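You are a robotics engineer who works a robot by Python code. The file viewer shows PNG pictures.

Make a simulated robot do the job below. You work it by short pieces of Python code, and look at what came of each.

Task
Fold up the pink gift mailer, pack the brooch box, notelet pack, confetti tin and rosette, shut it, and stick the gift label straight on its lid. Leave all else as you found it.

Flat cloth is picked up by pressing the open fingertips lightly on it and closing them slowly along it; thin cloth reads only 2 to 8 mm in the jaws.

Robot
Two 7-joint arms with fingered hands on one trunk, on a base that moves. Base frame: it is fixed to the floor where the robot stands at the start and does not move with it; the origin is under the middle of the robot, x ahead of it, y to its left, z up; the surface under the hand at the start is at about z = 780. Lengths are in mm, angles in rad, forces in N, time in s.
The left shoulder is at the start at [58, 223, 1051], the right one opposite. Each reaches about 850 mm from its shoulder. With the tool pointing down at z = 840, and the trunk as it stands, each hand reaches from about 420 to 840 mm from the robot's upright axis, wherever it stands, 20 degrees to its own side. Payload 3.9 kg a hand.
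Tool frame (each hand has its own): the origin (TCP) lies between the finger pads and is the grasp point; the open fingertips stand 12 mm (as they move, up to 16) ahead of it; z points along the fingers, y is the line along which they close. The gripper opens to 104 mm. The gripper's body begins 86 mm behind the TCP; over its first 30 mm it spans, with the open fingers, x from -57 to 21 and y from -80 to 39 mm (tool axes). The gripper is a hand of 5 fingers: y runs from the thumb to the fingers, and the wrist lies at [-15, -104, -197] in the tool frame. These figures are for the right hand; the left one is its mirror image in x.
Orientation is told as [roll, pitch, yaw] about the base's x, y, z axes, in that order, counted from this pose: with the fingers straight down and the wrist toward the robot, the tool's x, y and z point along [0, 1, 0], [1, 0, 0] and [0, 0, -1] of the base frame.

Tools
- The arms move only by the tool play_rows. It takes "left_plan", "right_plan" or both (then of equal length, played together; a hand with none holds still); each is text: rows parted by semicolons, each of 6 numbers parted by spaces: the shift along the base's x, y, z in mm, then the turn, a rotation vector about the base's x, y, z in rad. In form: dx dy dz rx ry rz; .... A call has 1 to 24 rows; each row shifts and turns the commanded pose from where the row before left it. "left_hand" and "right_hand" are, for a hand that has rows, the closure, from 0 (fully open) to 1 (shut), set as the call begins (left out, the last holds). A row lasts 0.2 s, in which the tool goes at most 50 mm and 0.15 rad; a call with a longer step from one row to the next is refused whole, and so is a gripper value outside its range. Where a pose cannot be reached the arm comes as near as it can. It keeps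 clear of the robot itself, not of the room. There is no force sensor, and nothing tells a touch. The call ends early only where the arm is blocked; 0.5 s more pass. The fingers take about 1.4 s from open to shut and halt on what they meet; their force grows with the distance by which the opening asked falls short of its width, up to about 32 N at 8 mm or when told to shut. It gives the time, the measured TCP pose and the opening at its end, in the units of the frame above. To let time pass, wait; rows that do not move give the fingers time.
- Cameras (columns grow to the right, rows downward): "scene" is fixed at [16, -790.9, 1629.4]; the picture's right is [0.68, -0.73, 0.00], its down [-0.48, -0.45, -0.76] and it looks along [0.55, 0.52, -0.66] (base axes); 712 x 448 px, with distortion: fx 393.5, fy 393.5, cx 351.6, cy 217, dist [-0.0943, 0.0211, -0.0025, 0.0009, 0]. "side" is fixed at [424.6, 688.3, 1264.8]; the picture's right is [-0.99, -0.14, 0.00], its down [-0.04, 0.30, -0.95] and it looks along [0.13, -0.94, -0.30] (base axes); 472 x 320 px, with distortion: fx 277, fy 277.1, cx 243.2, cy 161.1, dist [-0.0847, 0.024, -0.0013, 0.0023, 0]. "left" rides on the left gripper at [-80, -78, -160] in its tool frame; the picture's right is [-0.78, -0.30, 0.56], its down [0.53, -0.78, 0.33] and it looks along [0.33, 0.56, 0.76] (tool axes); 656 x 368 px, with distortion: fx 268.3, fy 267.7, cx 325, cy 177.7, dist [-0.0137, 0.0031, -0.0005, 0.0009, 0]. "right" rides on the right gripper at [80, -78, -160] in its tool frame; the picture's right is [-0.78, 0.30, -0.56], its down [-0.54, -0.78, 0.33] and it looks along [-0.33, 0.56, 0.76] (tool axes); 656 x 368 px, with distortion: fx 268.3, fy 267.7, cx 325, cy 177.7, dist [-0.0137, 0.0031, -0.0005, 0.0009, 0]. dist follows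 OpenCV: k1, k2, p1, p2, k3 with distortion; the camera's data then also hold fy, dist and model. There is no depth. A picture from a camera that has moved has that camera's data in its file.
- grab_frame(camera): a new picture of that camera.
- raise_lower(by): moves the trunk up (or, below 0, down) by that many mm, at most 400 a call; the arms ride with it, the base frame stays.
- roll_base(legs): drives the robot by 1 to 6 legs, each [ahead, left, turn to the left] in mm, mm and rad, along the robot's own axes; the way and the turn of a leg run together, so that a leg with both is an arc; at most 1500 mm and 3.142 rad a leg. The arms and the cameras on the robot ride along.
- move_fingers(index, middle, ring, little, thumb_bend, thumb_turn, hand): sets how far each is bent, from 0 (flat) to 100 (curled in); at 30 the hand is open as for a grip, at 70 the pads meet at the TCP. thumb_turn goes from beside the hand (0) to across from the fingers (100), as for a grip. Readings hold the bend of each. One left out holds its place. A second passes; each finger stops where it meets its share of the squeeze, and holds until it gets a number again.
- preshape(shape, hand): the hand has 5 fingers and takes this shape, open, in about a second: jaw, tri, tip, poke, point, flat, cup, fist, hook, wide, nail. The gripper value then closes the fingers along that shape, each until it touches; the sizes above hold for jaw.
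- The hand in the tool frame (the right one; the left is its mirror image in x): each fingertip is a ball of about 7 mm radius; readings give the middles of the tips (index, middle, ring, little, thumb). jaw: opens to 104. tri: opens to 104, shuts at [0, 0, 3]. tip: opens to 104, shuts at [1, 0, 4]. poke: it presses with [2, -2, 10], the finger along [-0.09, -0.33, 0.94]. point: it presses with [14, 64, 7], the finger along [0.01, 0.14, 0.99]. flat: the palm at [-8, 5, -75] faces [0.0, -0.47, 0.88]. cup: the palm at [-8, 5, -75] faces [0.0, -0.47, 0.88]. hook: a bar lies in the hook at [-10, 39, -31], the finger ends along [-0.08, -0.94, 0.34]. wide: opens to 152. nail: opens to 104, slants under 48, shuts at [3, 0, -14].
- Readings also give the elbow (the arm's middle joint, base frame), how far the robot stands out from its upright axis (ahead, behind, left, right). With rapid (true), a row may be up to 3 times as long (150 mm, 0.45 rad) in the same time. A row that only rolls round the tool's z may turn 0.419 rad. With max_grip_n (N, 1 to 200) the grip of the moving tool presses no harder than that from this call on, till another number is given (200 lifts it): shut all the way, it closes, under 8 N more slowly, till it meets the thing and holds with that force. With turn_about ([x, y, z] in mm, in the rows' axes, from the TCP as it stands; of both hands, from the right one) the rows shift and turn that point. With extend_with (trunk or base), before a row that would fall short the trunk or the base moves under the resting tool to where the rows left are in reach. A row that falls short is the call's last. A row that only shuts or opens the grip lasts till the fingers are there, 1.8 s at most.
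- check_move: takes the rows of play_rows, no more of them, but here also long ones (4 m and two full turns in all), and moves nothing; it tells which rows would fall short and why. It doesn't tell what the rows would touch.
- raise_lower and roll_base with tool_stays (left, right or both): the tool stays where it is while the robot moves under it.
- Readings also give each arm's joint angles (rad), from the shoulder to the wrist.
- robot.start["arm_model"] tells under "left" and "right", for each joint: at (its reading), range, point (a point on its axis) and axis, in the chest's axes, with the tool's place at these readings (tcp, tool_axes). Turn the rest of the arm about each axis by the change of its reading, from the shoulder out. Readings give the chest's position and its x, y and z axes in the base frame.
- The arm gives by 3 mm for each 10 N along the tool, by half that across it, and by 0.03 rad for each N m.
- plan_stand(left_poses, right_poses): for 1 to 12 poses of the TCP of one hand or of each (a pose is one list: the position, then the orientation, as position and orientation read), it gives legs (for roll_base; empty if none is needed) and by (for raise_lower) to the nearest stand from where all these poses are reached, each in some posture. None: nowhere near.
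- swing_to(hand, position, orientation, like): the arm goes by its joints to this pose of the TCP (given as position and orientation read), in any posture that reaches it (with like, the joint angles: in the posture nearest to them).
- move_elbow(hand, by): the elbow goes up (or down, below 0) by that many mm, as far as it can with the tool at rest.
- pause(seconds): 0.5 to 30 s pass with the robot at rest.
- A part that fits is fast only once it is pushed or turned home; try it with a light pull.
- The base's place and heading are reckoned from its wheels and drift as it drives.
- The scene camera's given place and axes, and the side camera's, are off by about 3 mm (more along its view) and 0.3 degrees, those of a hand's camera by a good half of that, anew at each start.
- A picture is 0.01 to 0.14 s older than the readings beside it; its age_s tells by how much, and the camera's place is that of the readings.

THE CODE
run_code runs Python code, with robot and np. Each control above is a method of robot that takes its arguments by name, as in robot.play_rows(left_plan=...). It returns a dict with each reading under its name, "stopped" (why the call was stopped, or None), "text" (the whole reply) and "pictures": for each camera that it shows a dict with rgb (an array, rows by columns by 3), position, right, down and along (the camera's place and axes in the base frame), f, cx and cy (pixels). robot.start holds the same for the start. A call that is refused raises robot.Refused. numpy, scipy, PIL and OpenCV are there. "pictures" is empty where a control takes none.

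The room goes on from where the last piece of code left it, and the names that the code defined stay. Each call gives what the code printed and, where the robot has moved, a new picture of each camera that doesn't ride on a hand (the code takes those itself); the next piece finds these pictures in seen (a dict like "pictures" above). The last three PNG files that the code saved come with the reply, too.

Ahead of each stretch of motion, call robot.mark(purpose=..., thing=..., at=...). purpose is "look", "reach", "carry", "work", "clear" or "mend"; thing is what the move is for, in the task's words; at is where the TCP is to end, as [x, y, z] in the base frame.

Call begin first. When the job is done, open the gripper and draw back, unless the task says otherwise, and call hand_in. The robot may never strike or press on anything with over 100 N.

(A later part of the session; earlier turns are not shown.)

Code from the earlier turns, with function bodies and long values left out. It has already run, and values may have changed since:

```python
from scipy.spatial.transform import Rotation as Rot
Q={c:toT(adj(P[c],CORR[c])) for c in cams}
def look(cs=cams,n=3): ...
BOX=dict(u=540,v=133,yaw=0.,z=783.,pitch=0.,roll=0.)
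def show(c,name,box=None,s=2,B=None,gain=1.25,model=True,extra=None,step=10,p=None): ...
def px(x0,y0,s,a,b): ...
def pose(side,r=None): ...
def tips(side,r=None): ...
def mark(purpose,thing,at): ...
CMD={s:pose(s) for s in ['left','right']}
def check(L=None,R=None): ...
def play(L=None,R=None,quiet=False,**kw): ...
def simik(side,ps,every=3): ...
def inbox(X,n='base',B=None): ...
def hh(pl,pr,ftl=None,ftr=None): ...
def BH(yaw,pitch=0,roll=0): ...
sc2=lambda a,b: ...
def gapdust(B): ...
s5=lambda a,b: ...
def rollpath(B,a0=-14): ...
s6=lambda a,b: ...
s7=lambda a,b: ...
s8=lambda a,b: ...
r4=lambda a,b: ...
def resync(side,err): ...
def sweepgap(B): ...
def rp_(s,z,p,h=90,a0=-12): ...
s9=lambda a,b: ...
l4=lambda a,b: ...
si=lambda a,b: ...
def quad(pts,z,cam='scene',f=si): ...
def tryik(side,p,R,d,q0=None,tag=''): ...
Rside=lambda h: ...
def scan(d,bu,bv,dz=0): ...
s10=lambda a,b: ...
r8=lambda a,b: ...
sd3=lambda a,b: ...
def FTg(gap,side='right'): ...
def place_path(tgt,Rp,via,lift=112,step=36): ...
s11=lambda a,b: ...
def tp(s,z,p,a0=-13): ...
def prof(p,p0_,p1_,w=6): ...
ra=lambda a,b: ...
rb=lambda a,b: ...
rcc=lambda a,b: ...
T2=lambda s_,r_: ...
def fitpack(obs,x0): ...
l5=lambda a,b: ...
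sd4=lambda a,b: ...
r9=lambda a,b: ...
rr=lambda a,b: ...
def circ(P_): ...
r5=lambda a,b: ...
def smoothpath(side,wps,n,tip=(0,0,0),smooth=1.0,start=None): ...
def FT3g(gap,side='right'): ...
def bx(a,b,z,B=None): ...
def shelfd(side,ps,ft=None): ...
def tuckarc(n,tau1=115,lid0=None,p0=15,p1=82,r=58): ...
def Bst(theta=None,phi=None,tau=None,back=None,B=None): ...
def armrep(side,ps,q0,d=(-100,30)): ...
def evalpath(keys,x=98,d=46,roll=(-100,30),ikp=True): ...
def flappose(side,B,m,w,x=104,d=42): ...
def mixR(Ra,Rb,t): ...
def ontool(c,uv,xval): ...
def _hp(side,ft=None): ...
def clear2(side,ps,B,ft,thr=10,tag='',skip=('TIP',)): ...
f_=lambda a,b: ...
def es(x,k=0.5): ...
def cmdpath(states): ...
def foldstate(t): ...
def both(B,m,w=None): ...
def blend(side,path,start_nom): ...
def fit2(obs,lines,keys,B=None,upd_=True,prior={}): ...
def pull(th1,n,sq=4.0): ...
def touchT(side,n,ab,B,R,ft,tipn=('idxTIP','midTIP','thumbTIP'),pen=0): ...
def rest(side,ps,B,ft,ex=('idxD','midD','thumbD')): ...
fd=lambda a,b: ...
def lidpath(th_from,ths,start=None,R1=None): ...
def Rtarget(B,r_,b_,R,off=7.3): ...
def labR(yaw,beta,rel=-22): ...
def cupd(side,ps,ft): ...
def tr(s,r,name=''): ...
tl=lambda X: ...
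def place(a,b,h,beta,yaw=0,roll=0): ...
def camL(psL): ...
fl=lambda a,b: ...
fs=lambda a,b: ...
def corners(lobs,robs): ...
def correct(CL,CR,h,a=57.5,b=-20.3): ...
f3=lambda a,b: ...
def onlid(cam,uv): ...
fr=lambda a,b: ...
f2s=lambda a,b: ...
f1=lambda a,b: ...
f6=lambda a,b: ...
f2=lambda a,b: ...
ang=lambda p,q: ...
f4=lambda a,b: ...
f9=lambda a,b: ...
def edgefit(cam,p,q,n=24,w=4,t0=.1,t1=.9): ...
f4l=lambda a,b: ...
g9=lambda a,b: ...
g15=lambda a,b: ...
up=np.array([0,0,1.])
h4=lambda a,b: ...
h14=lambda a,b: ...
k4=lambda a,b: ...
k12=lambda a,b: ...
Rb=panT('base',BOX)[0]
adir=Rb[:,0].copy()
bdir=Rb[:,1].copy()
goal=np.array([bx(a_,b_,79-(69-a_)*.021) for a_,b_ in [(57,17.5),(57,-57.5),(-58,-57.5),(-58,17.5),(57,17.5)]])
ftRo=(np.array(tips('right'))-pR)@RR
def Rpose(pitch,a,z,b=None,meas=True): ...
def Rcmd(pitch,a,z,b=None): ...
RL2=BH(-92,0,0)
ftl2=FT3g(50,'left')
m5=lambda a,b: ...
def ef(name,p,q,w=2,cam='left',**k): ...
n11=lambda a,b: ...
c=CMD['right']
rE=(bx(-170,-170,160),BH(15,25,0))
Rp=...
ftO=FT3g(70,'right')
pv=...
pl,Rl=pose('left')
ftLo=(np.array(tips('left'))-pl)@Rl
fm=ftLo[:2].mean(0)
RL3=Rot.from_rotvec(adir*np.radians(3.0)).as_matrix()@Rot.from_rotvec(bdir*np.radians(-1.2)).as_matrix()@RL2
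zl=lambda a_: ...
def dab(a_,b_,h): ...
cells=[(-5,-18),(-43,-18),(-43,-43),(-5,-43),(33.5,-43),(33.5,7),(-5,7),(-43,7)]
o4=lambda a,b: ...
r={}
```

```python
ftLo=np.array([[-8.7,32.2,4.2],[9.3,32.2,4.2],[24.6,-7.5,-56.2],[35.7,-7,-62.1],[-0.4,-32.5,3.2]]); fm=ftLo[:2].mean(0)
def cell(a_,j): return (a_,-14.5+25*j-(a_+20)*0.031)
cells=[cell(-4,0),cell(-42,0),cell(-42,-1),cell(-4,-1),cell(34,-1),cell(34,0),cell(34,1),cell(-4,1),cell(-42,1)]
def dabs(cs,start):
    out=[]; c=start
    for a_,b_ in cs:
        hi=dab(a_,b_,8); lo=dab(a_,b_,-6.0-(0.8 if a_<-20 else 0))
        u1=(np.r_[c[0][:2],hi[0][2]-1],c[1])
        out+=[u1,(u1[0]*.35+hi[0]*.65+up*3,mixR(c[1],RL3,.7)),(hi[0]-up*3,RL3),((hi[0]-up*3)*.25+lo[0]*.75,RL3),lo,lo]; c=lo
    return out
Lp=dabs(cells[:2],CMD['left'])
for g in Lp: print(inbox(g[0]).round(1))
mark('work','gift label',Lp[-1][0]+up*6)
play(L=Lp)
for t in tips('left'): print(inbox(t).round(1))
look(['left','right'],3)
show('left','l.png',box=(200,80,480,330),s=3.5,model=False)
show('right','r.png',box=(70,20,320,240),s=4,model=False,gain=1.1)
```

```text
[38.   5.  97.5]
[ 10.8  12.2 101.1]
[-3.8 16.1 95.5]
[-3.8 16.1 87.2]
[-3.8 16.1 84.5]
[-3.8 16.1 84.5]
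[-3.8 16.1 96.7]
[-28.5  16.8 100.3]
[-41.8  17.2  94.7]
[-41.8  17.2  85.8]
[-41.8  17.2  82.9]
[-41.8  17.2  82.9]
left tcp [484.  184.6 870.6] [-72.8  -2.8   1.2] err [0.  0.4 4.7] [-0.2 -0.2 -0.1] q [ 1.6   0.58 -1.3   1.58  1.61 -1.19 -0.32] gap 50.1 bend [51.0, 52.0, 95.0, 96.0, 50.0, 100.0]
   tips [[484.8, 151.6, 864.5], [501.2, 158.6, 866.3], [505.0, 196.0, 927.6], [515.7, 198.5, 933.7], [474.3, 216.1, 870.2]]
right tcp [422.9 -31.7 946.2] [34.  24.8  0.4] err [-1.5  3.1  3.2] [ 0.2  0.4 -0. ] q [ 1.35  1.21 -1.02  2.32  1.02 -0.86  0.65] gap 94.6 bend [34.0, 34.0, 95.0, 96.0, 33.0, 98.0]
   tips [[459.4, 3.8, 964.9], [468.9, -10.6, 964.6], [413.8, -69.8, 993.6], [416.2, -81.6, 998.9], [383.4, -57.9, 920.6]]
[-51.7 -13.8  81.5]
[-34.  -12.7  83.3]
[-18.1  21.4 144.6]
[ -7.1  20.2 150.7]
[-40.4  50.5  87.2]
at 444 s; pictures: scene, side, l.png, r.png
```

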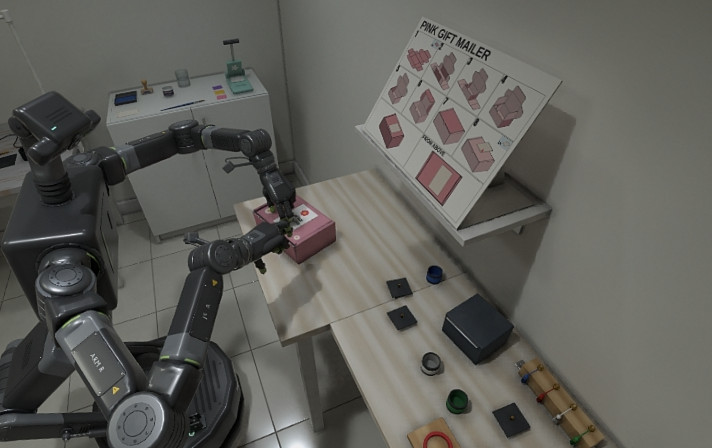

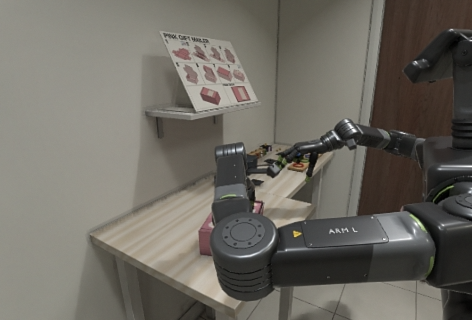

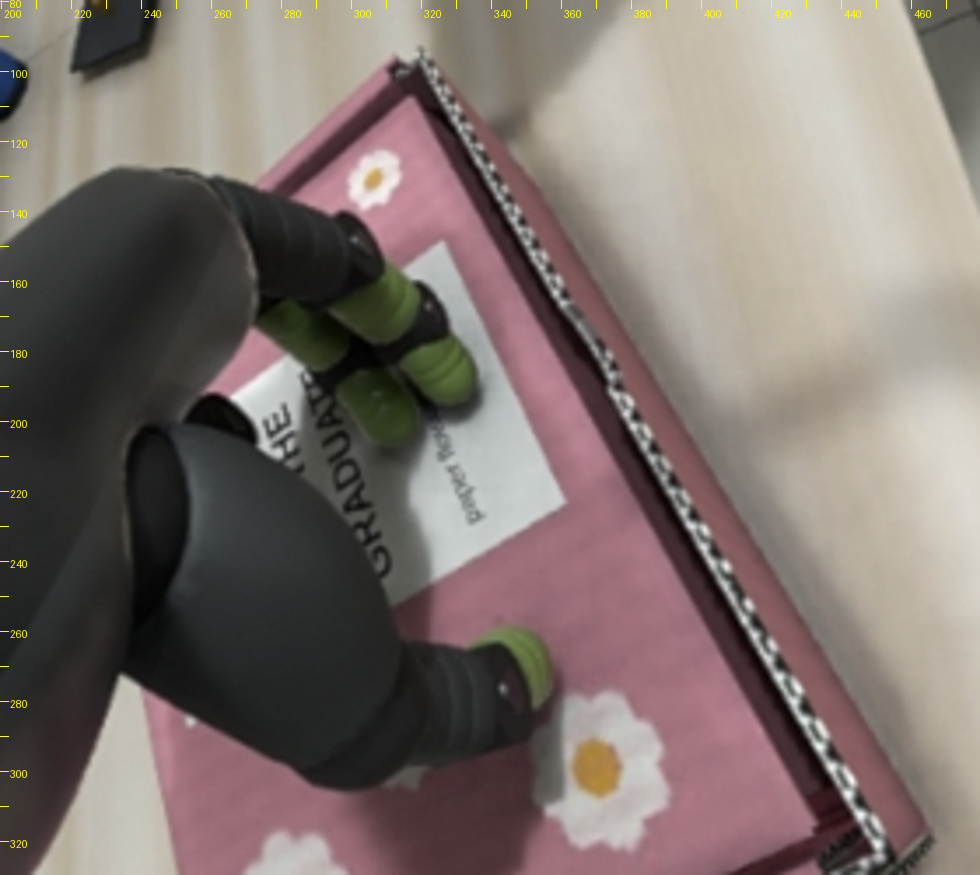

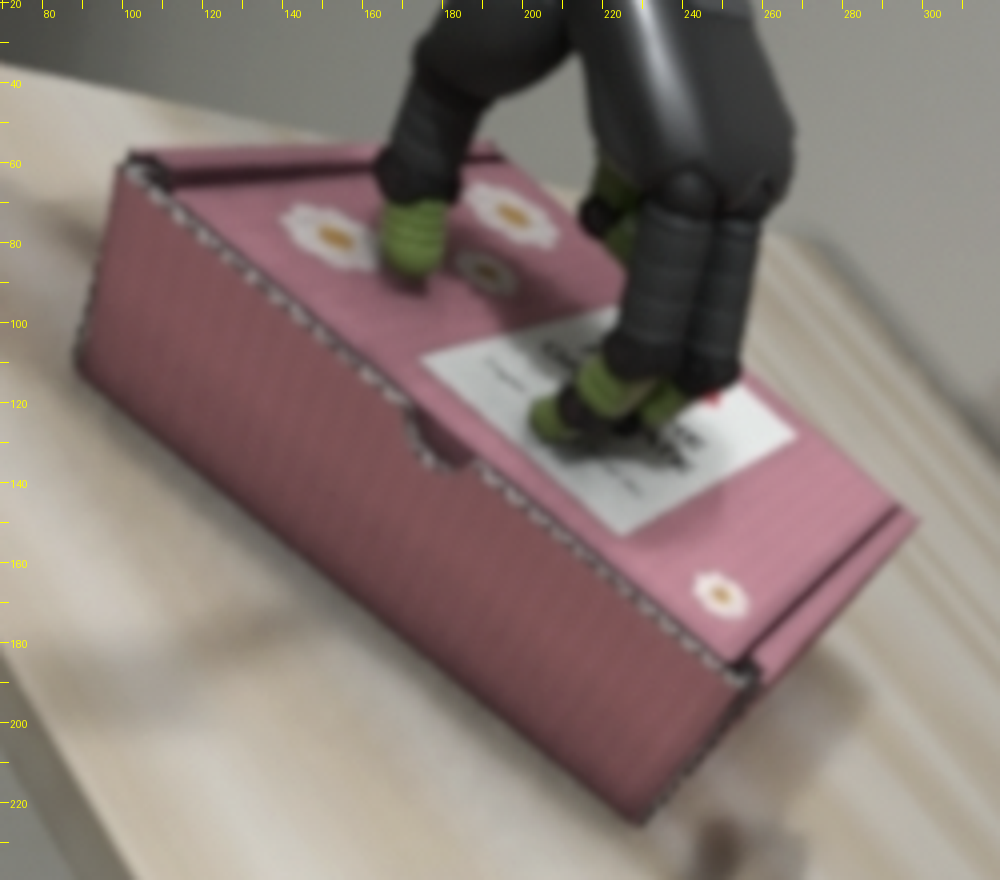

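```python
def dabs(cs,start):
    out=[]; c=start
    for a_,b_ in cs:
        hi=dab(a_,b_,8); lo=dab(a_,b_,-6.3-(1.5 if a_<-20 else .7 if a_<10 else 0))
        u1=(np.r_[c[0][:2],hi[0][2]-1],c[1])
        out+=[u1,(u1[0]*.35+hi[0]*.65+up*3,mixR(c[1],RL3,.7)),(hi[0]-up*3,RL3),((hi[0]-up*3)*.25+lo[0]*.75,RL3),lo,lo]; c=lo
    return out
for grp in (cells[2:5],cells[5:]):
    Lp=dabs(grp,CMD['left'])
    mark('work','gift label',Lp[-1][0]+up*6)
    ok=play(L=Lp)
    print([inbox(t).round(1).tolist() for t in np.array(tips('left'))[[0,1,4]]])
    if not ok: break
look(['left','right'],3)
show('left','l.png',box=(200,80,480,330),s=3.5,model=False)
show('right','r.png',box=(70,20,320,240),s=4,model=False,gain=1.1)
```

```text
left tcp [563.3 181.6 873.7] [-73.   -2.8   1.2] err [-1.5 -1.8  5.7] [-0.2 -0.2 -0.2] q [ 1.64  0.39 -1.3   1.15  1.69 -1.23 -0.58] gap 50.7 bend [51.0, 51.0, 95.0, 96.0, 50.0, 100.0]
   tips [[564.0, 148.7, 867.6], [581.1, 154.2, 868.9], [584.2, 193.0, 930.7], [595.0, 195.5, 936.8], [553.6, 213.1, 873.3]]
right tcp [422.6 -32.2 946.3] [34.  24.9  0.4] err [-1.8  2.5  3.3] [ 0.2  0.3 -0. ] q [ 1.36  1.21 -1.02  2.33  1.03 -0.87  0.65] gap 94.6 bend [34.0, 34.0, 95.0, 96.0, 33.0, 98.0]
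   tips [[459.0, 3.2, 965.1], [468.6, -11.2, 964.8], [413.4, -70.4, 993.6], [415.8, -82.2, 999.0], [383.2, -58.5, 920.6]]
[[22.1, -42.7, 84.6], [40.1, -43.0, 85.9], [33.5, 21.6, 90.3]]
left tcp [474.2 206.  870.2] [-72.9  -2.5   1.3] err [-1.5 -1.9  5.3] [-0.4 -0.4 -0.1] q [ 1.58  0.65 -1.29  1.64  1.63 -1.19 -0.34] gap 50.5 bend [51.0, 52.0, 95.0, 96.0, 50.0, 100.0]
   tips [[475.1, 173.0, 864.2], [491.8, 179.8, 866.1], [495.0, 217.6, 927.2], [505.7, 220.1, 933.4], [464.6, 237.5, 869.7]]
right tcp [422.5 -31.6 946.3] [34.  24.8  0.4] err [-2.   3.1  3.3] [ 0.2  0.4 -0. ] q [ 1.35  1.21 -1.02  2.33  1.03 -0.86  0.65] gap 94.6 bend [34.0, 34.0, 95.0, 96.0, 33.0, 98.0]
   tips [[458.9, 3.8, 965.0], [468.4, -10.6, 964.7], [413.3, -69.7, 993.7], [415.7, -81.6, 999.0], [383.0, -57.9, 920.7]]
[[-53.9, 9.6, 81.2], [-35.9, 10.5, 83.1], [-42.6, 73.9, 86.7]]
at 453 s; pictures: scene, side, l.png, r.png
```

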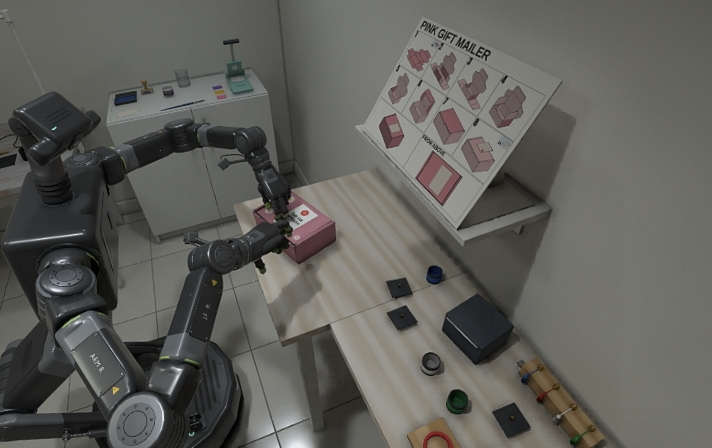

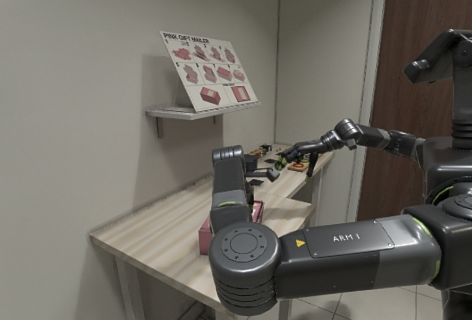

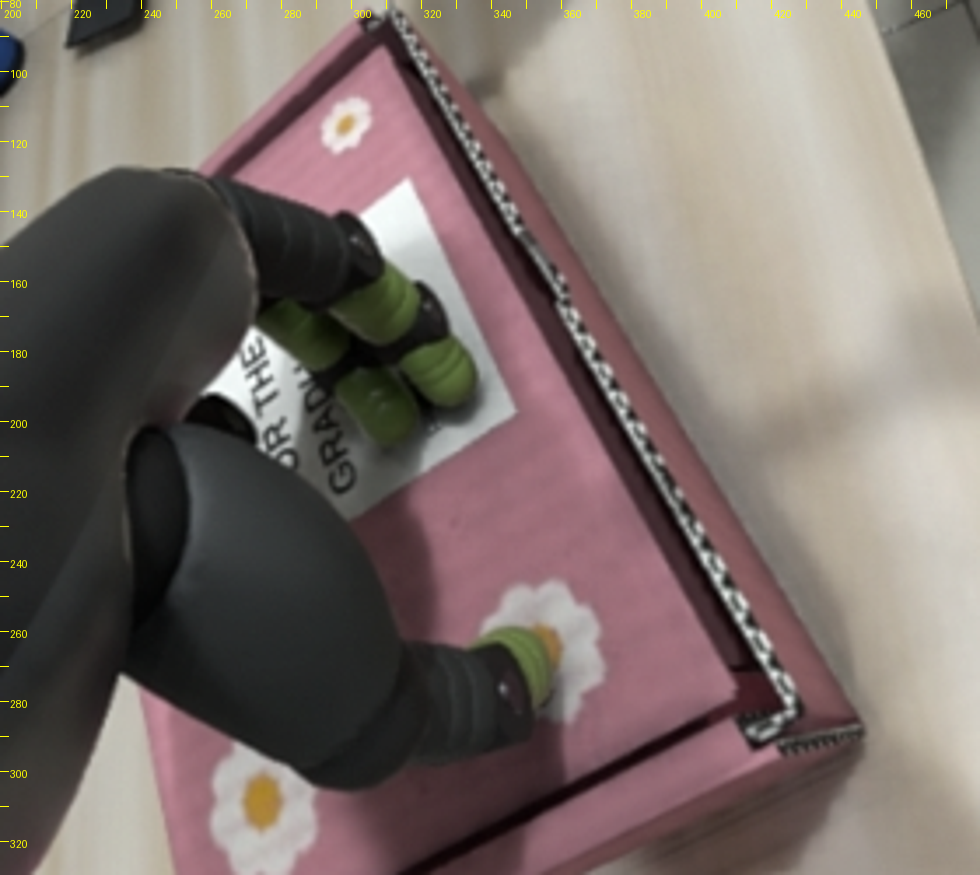

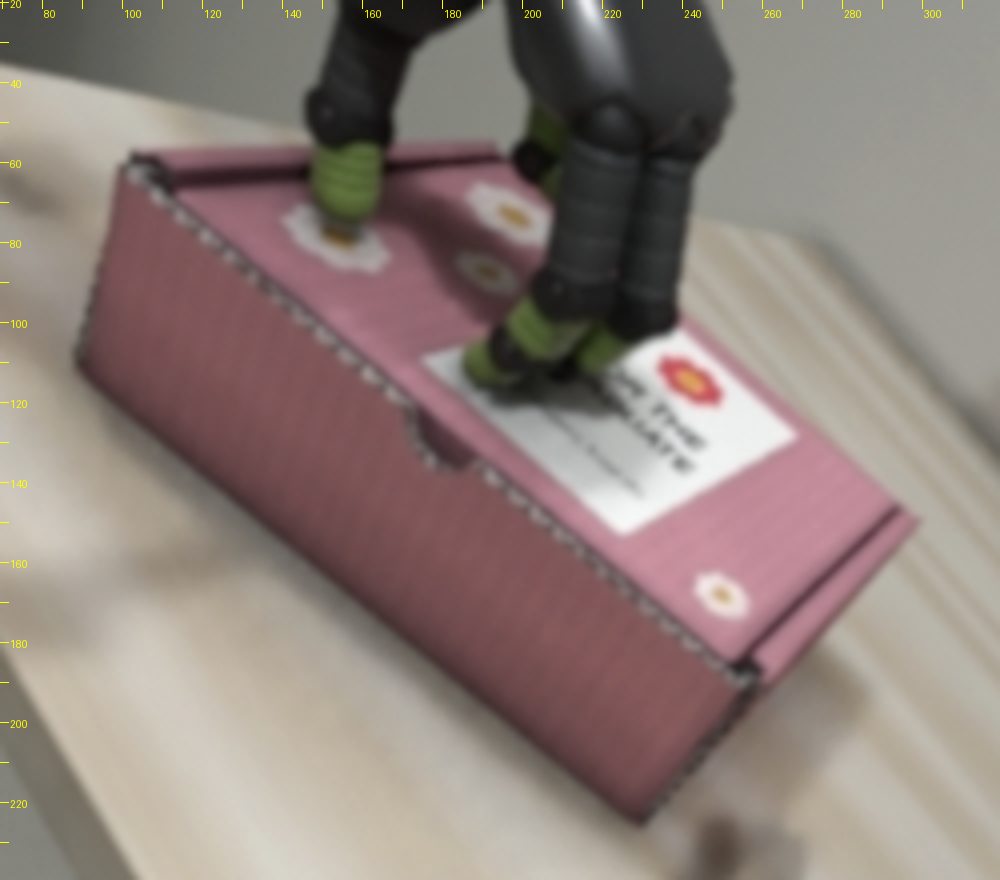

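```python
c=CMD['left']; s0=(c[0]+up*14,c[1]); lE=(bx(-95,140,175),BH(-72,0,0))
Lp=smoothpath('left',[(s0[0]+up*26-adir*4+bdir*8,c[1]),lE],7,start=s0,smooth=.5)
print([inbox(g[0]).round(0).tolist() for g in Lp]); simik('left',[s0]+Lp)
mark('clear','gift label',lE[0])
play(L=[(c[0]+up*9,c[1]),(s0[0]+up*4,c[1])],quiet=True)
Lp=smoothpath('left',[(s0[0]+up*26-adir*4+bdir*8,c[1]),lE],7,smooth=.5)
play(L=Lp,left_hand=0.0)
look(['left','right','scene','side'],3)
show('left','l.png',s=2,model=False)
show('right','r.png',box=(70,20,320,240),s=4,model=False,gain=1.1)
show('scene','s.png',box=(245,175,345,270),s=10,model=False)
```

```text
[[-43.0, 45.0, 105.0], [-47.0, 52.0, 120.0], [-58.0, 72.0, 135.0], [-71.0, 97.0, 149.0], [-83.0, 118.0, 162.0], [-91.0, 132.0, 170.0], [-95.0, 140.0, 175.0]]
0 [ 1.6   0.63 -1.29  1.62  1.64 -1.21 -0.34] 0.0 elbow [ 271.  531. 1021.] wrist [ 459.  301. 1082.]
3 [ 1.65  0.74 -1.25  1.76  1.66 -1.24 -0.19] 0.0 elbow [ 251.  559. 1038.] wrist [ 426.  325. 1119.]
6 [ 1.7   0.97 -1.2   2.03  1.63 -1.25  0.12] 0.0 elbow [ 198.  612. 1053.] wrist [ 352.  370. 1151.]
7 [ 1.71  1.   -1.19  2.06  1.63 -1.26  0.16] 0.0 elbow [ 190.  617. 1055.] wrist [ 342.  375. 1155.]
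left tcp [392.9 286.  958. ] [-53.    0.1  -0.1] err [-0.4  3.3  0. ] [-0.1  0.  -0.2] q [ 1.74  1.02 -1.21  2.07  1.66 -1.24  0.14] gap 95.9 bend [30.0, 30.0, 95.0, 96.0, 35.0, 97.0]
   tips [[420.6, 233.6, 954.8], [435.7, 243.9, 954.5], [408.1, 306.9, 1014.2], [417.2, 313.1, 1020.1], [357.4, 333.1, 956.5]]
right tcp [423.  -31.9 946.2] [33.9 24.9  0.3] err [-1.4  2.8  3.2] [ 0.2  0.3 -0.1] q [ 1.36  1.21 -1.02  2.33  1.03 -0.87  0.65] gap 94.6 bend [34.0, 34.0, 95.0, 96.0, 33.0, 98.0]
   tips [[459.5, 3.5, 965.0], [469.0, -11.0, 964.7], [413.7, -70.1, 993.5], [416.1, -81.9, 998.9], [383.6, -58.1, 920.5]]
at 459 s; pictures: scene, side, l.png, r.png, s.png
```

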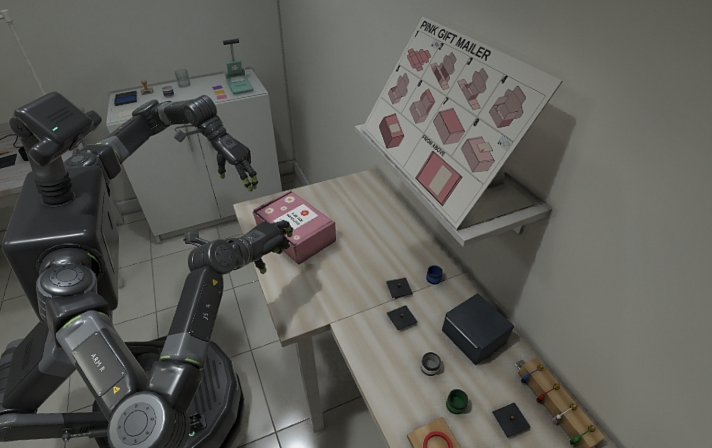

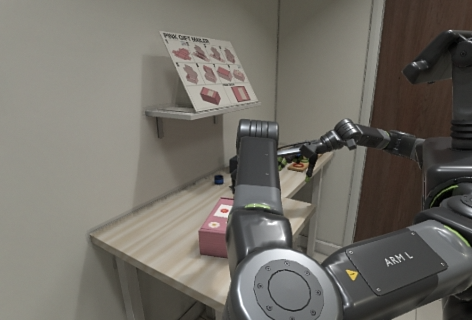

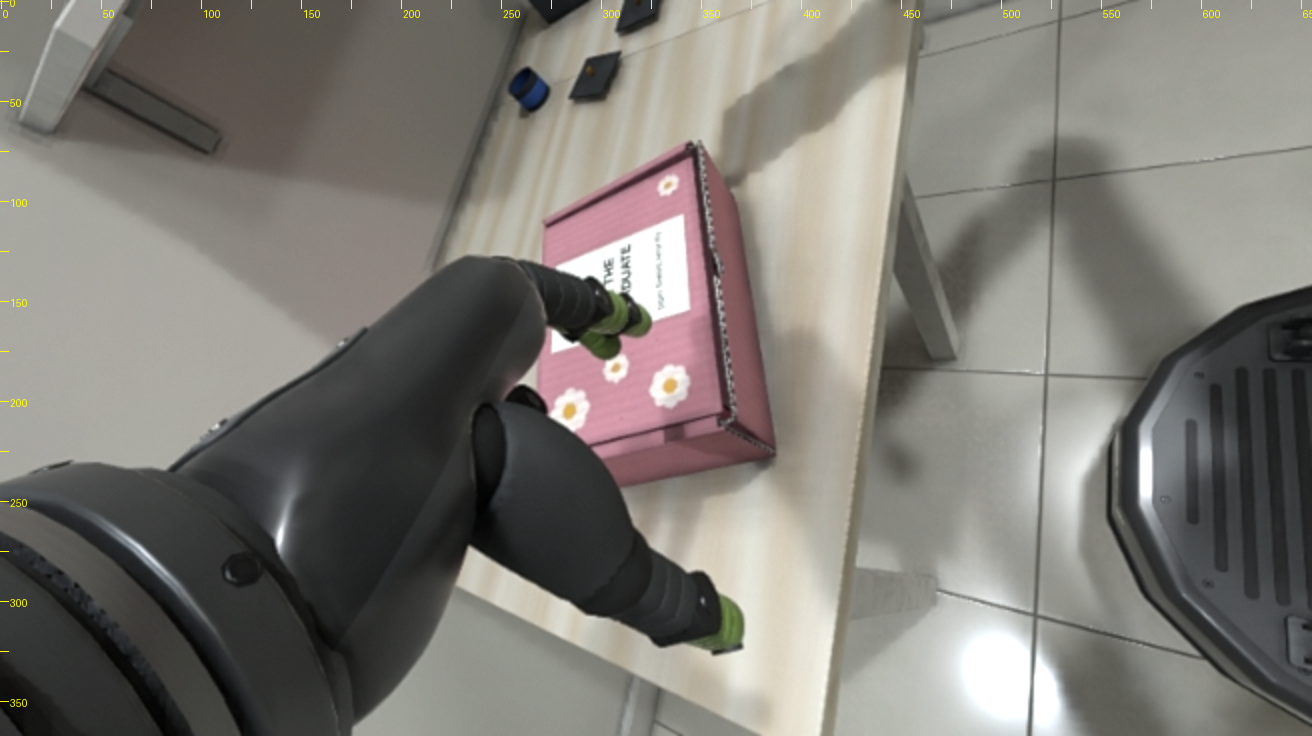

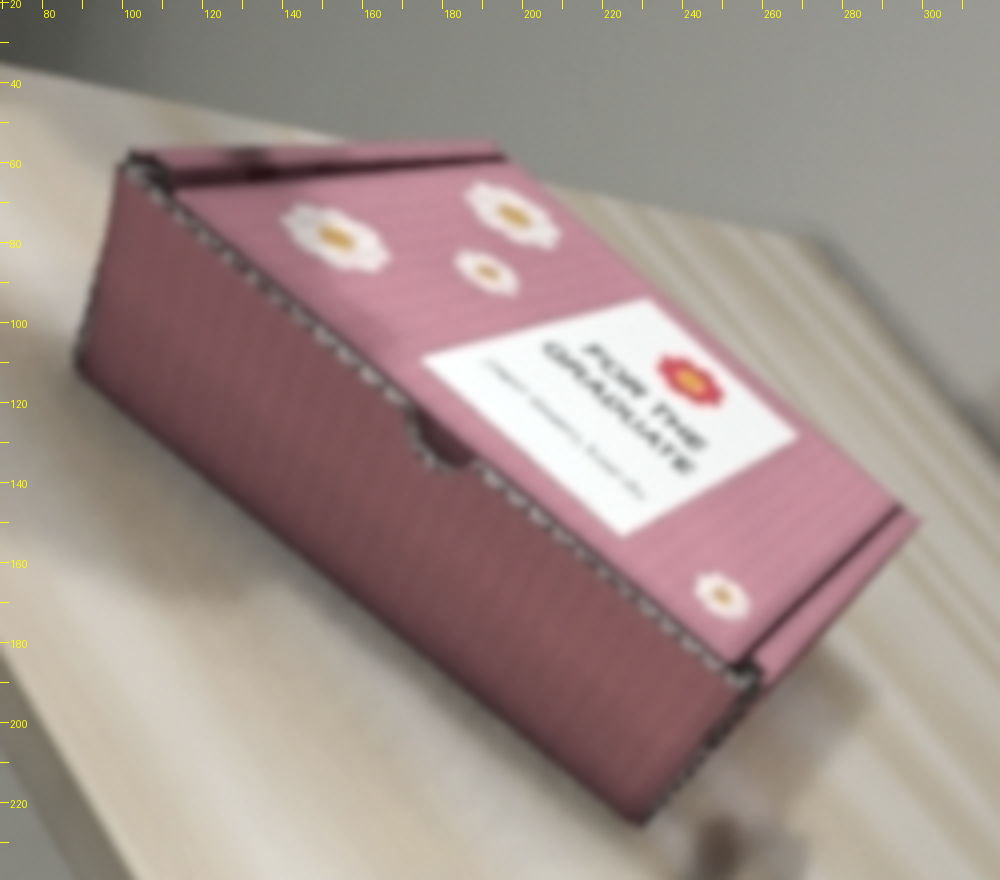

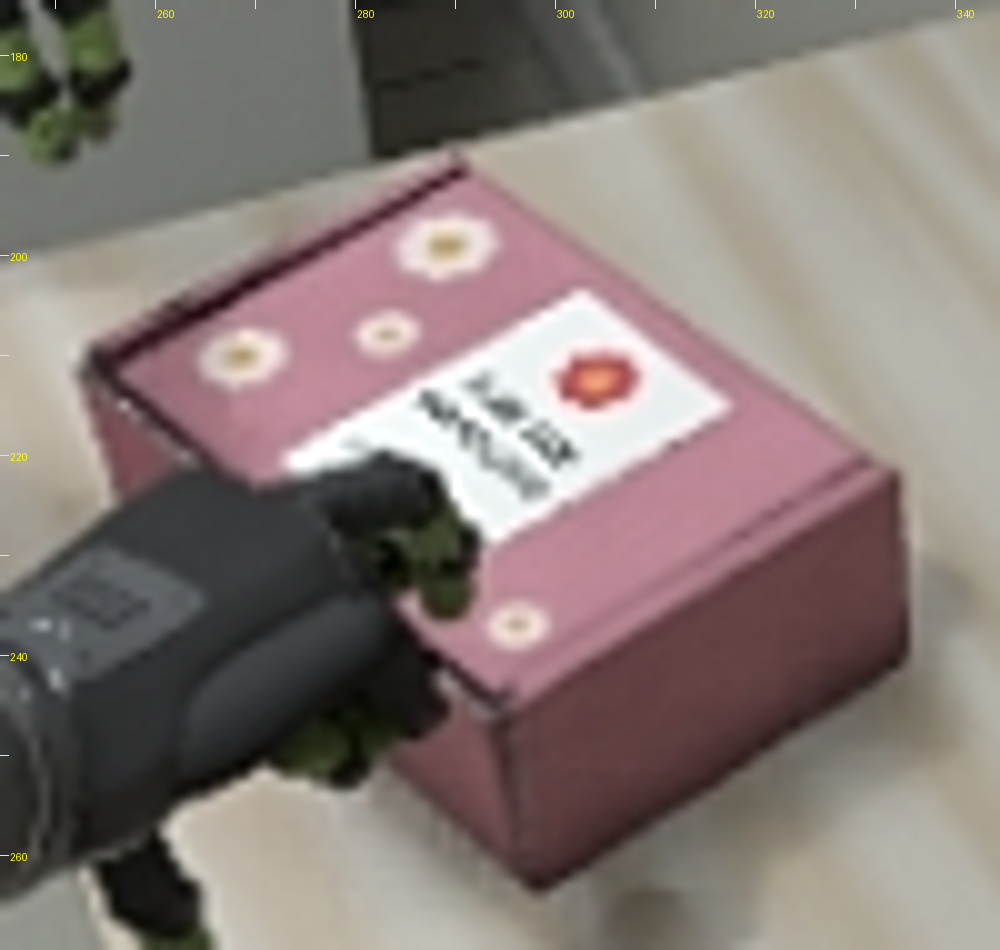

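```python
r4=lambda a,b: px(70,20,4,a,b)
for n_,p_,q_ in [('far',(648,298),(800,436)),('near',(420,356),(622,538)),('left',(420,356),(648,298)),('right',(622,538),(800,436)),('back',(560,215),(880,492))]:
    ef(n_,r4(*p_),r4(*q_),cam='right')
print([onlid('right',r4(*v)).round(1).tolist() for v in [(648,298),(800,436),(622,538),(420,356)]])
show('scene','c.png',box=(355,10,565,235),s=4.5,model=False,gain=1.4)
A=robot.start['pictures']['scene']['rgb']; B_=Q['scene']['rgb']
from PIL import Image
im=np.vstack([np.clip(A*1.3,0,255),np.clip(np.asarray(B_)*1.3,0,255)]).astype(np.uint8); Image.fromarray(im).resize((1068,1344),Image.LANCZOS).save('cmp.png')
```

```text
far [ 54.1 -15.2] angle -91.3 rms 0.13
near [-62.2 -13.5] angle -91.1 rms 0.08
left [-8.9 23.7] angle -0.6 rms 0.07
right [-11.2 -52.7] angle -1.0 rms 0.05
back [59.6 -9.7] angle -89.4 rms 4.75
[[55.3, 23.1], [53.4, -53.7], [-63.2, -51.8], [-60.2, 24.8]]
at 459 s; pictures: c.png, cmp.png
```

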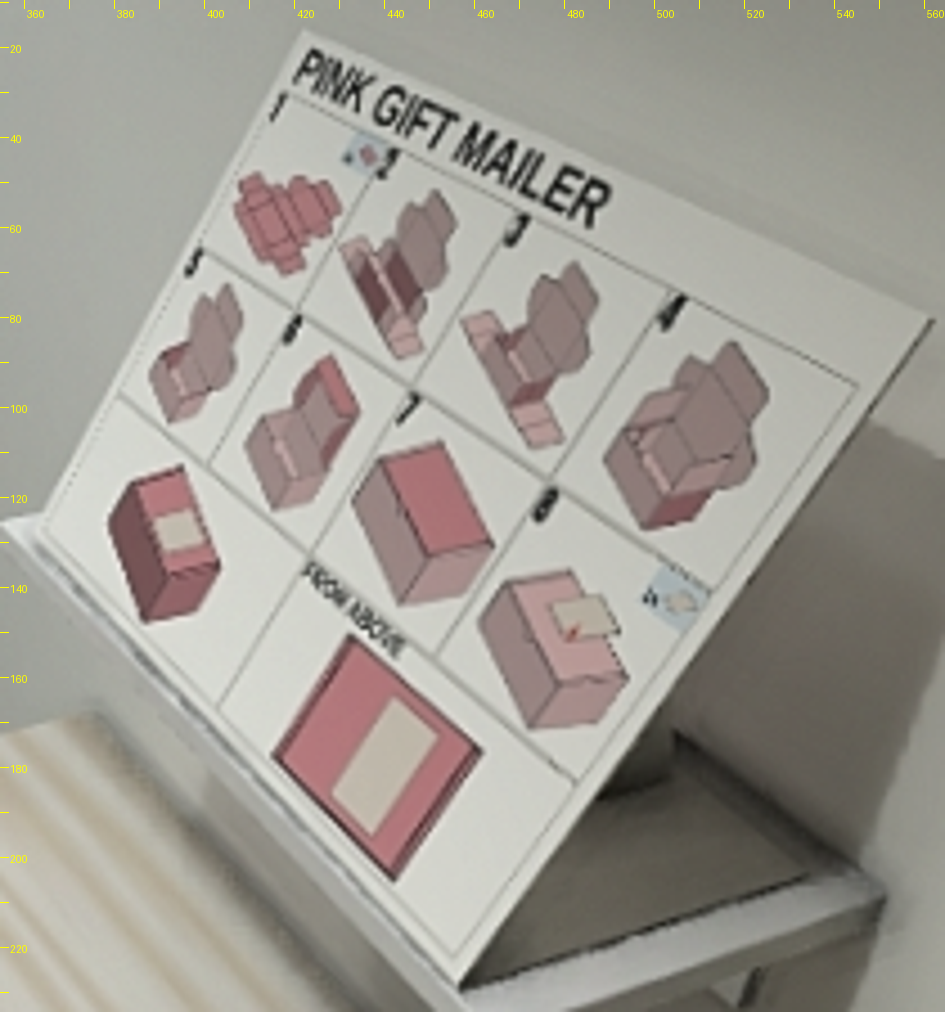

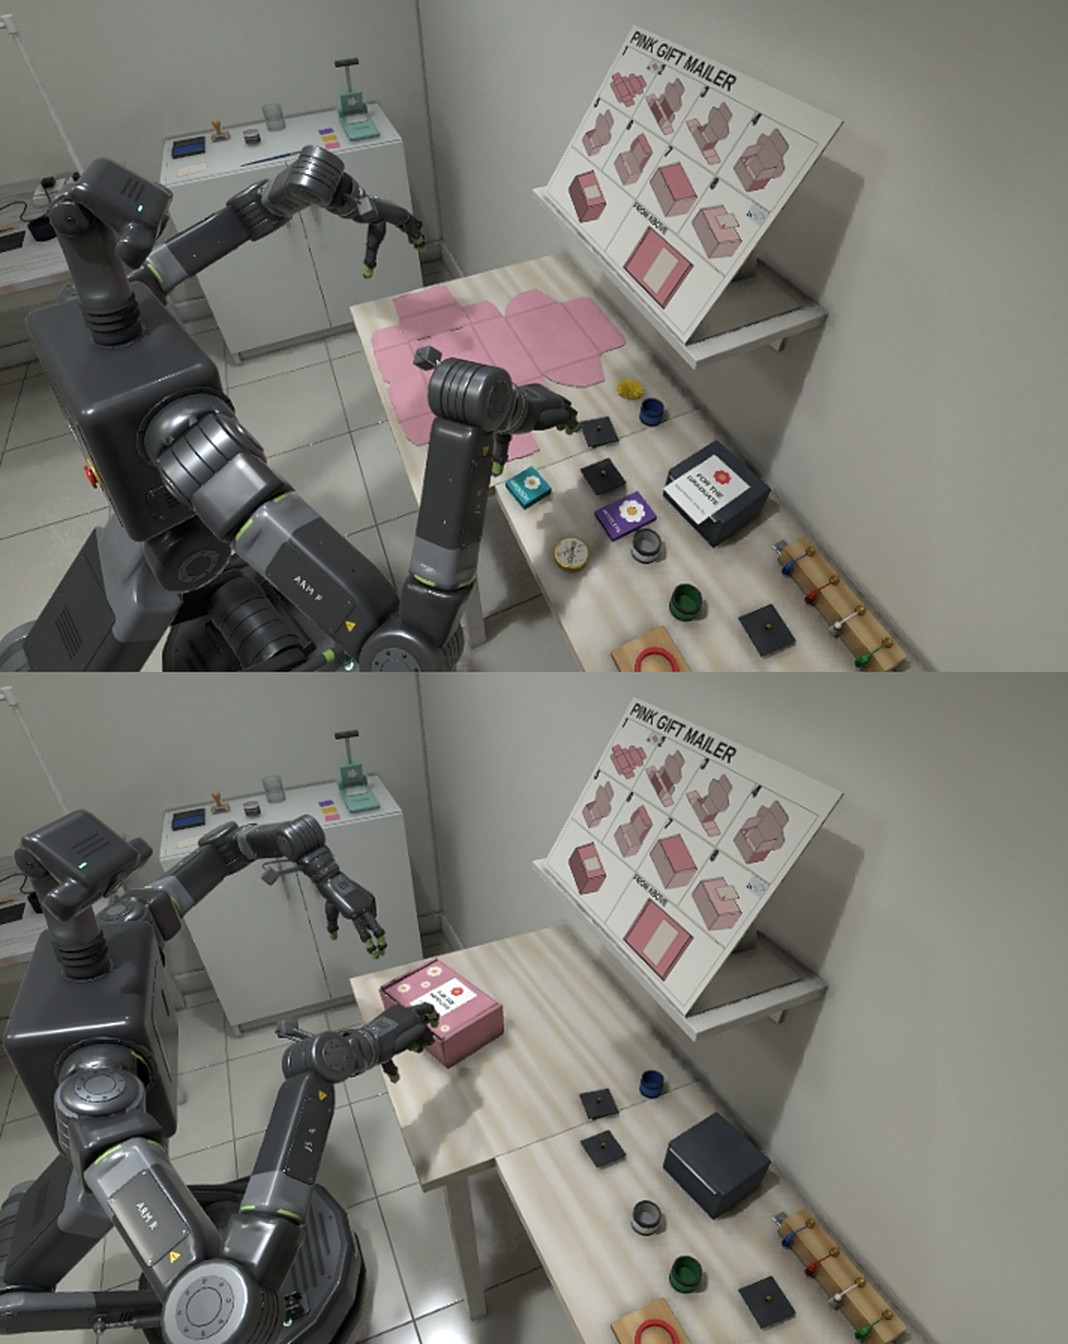

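Request:
hand_in()

```text
Handed in.
```

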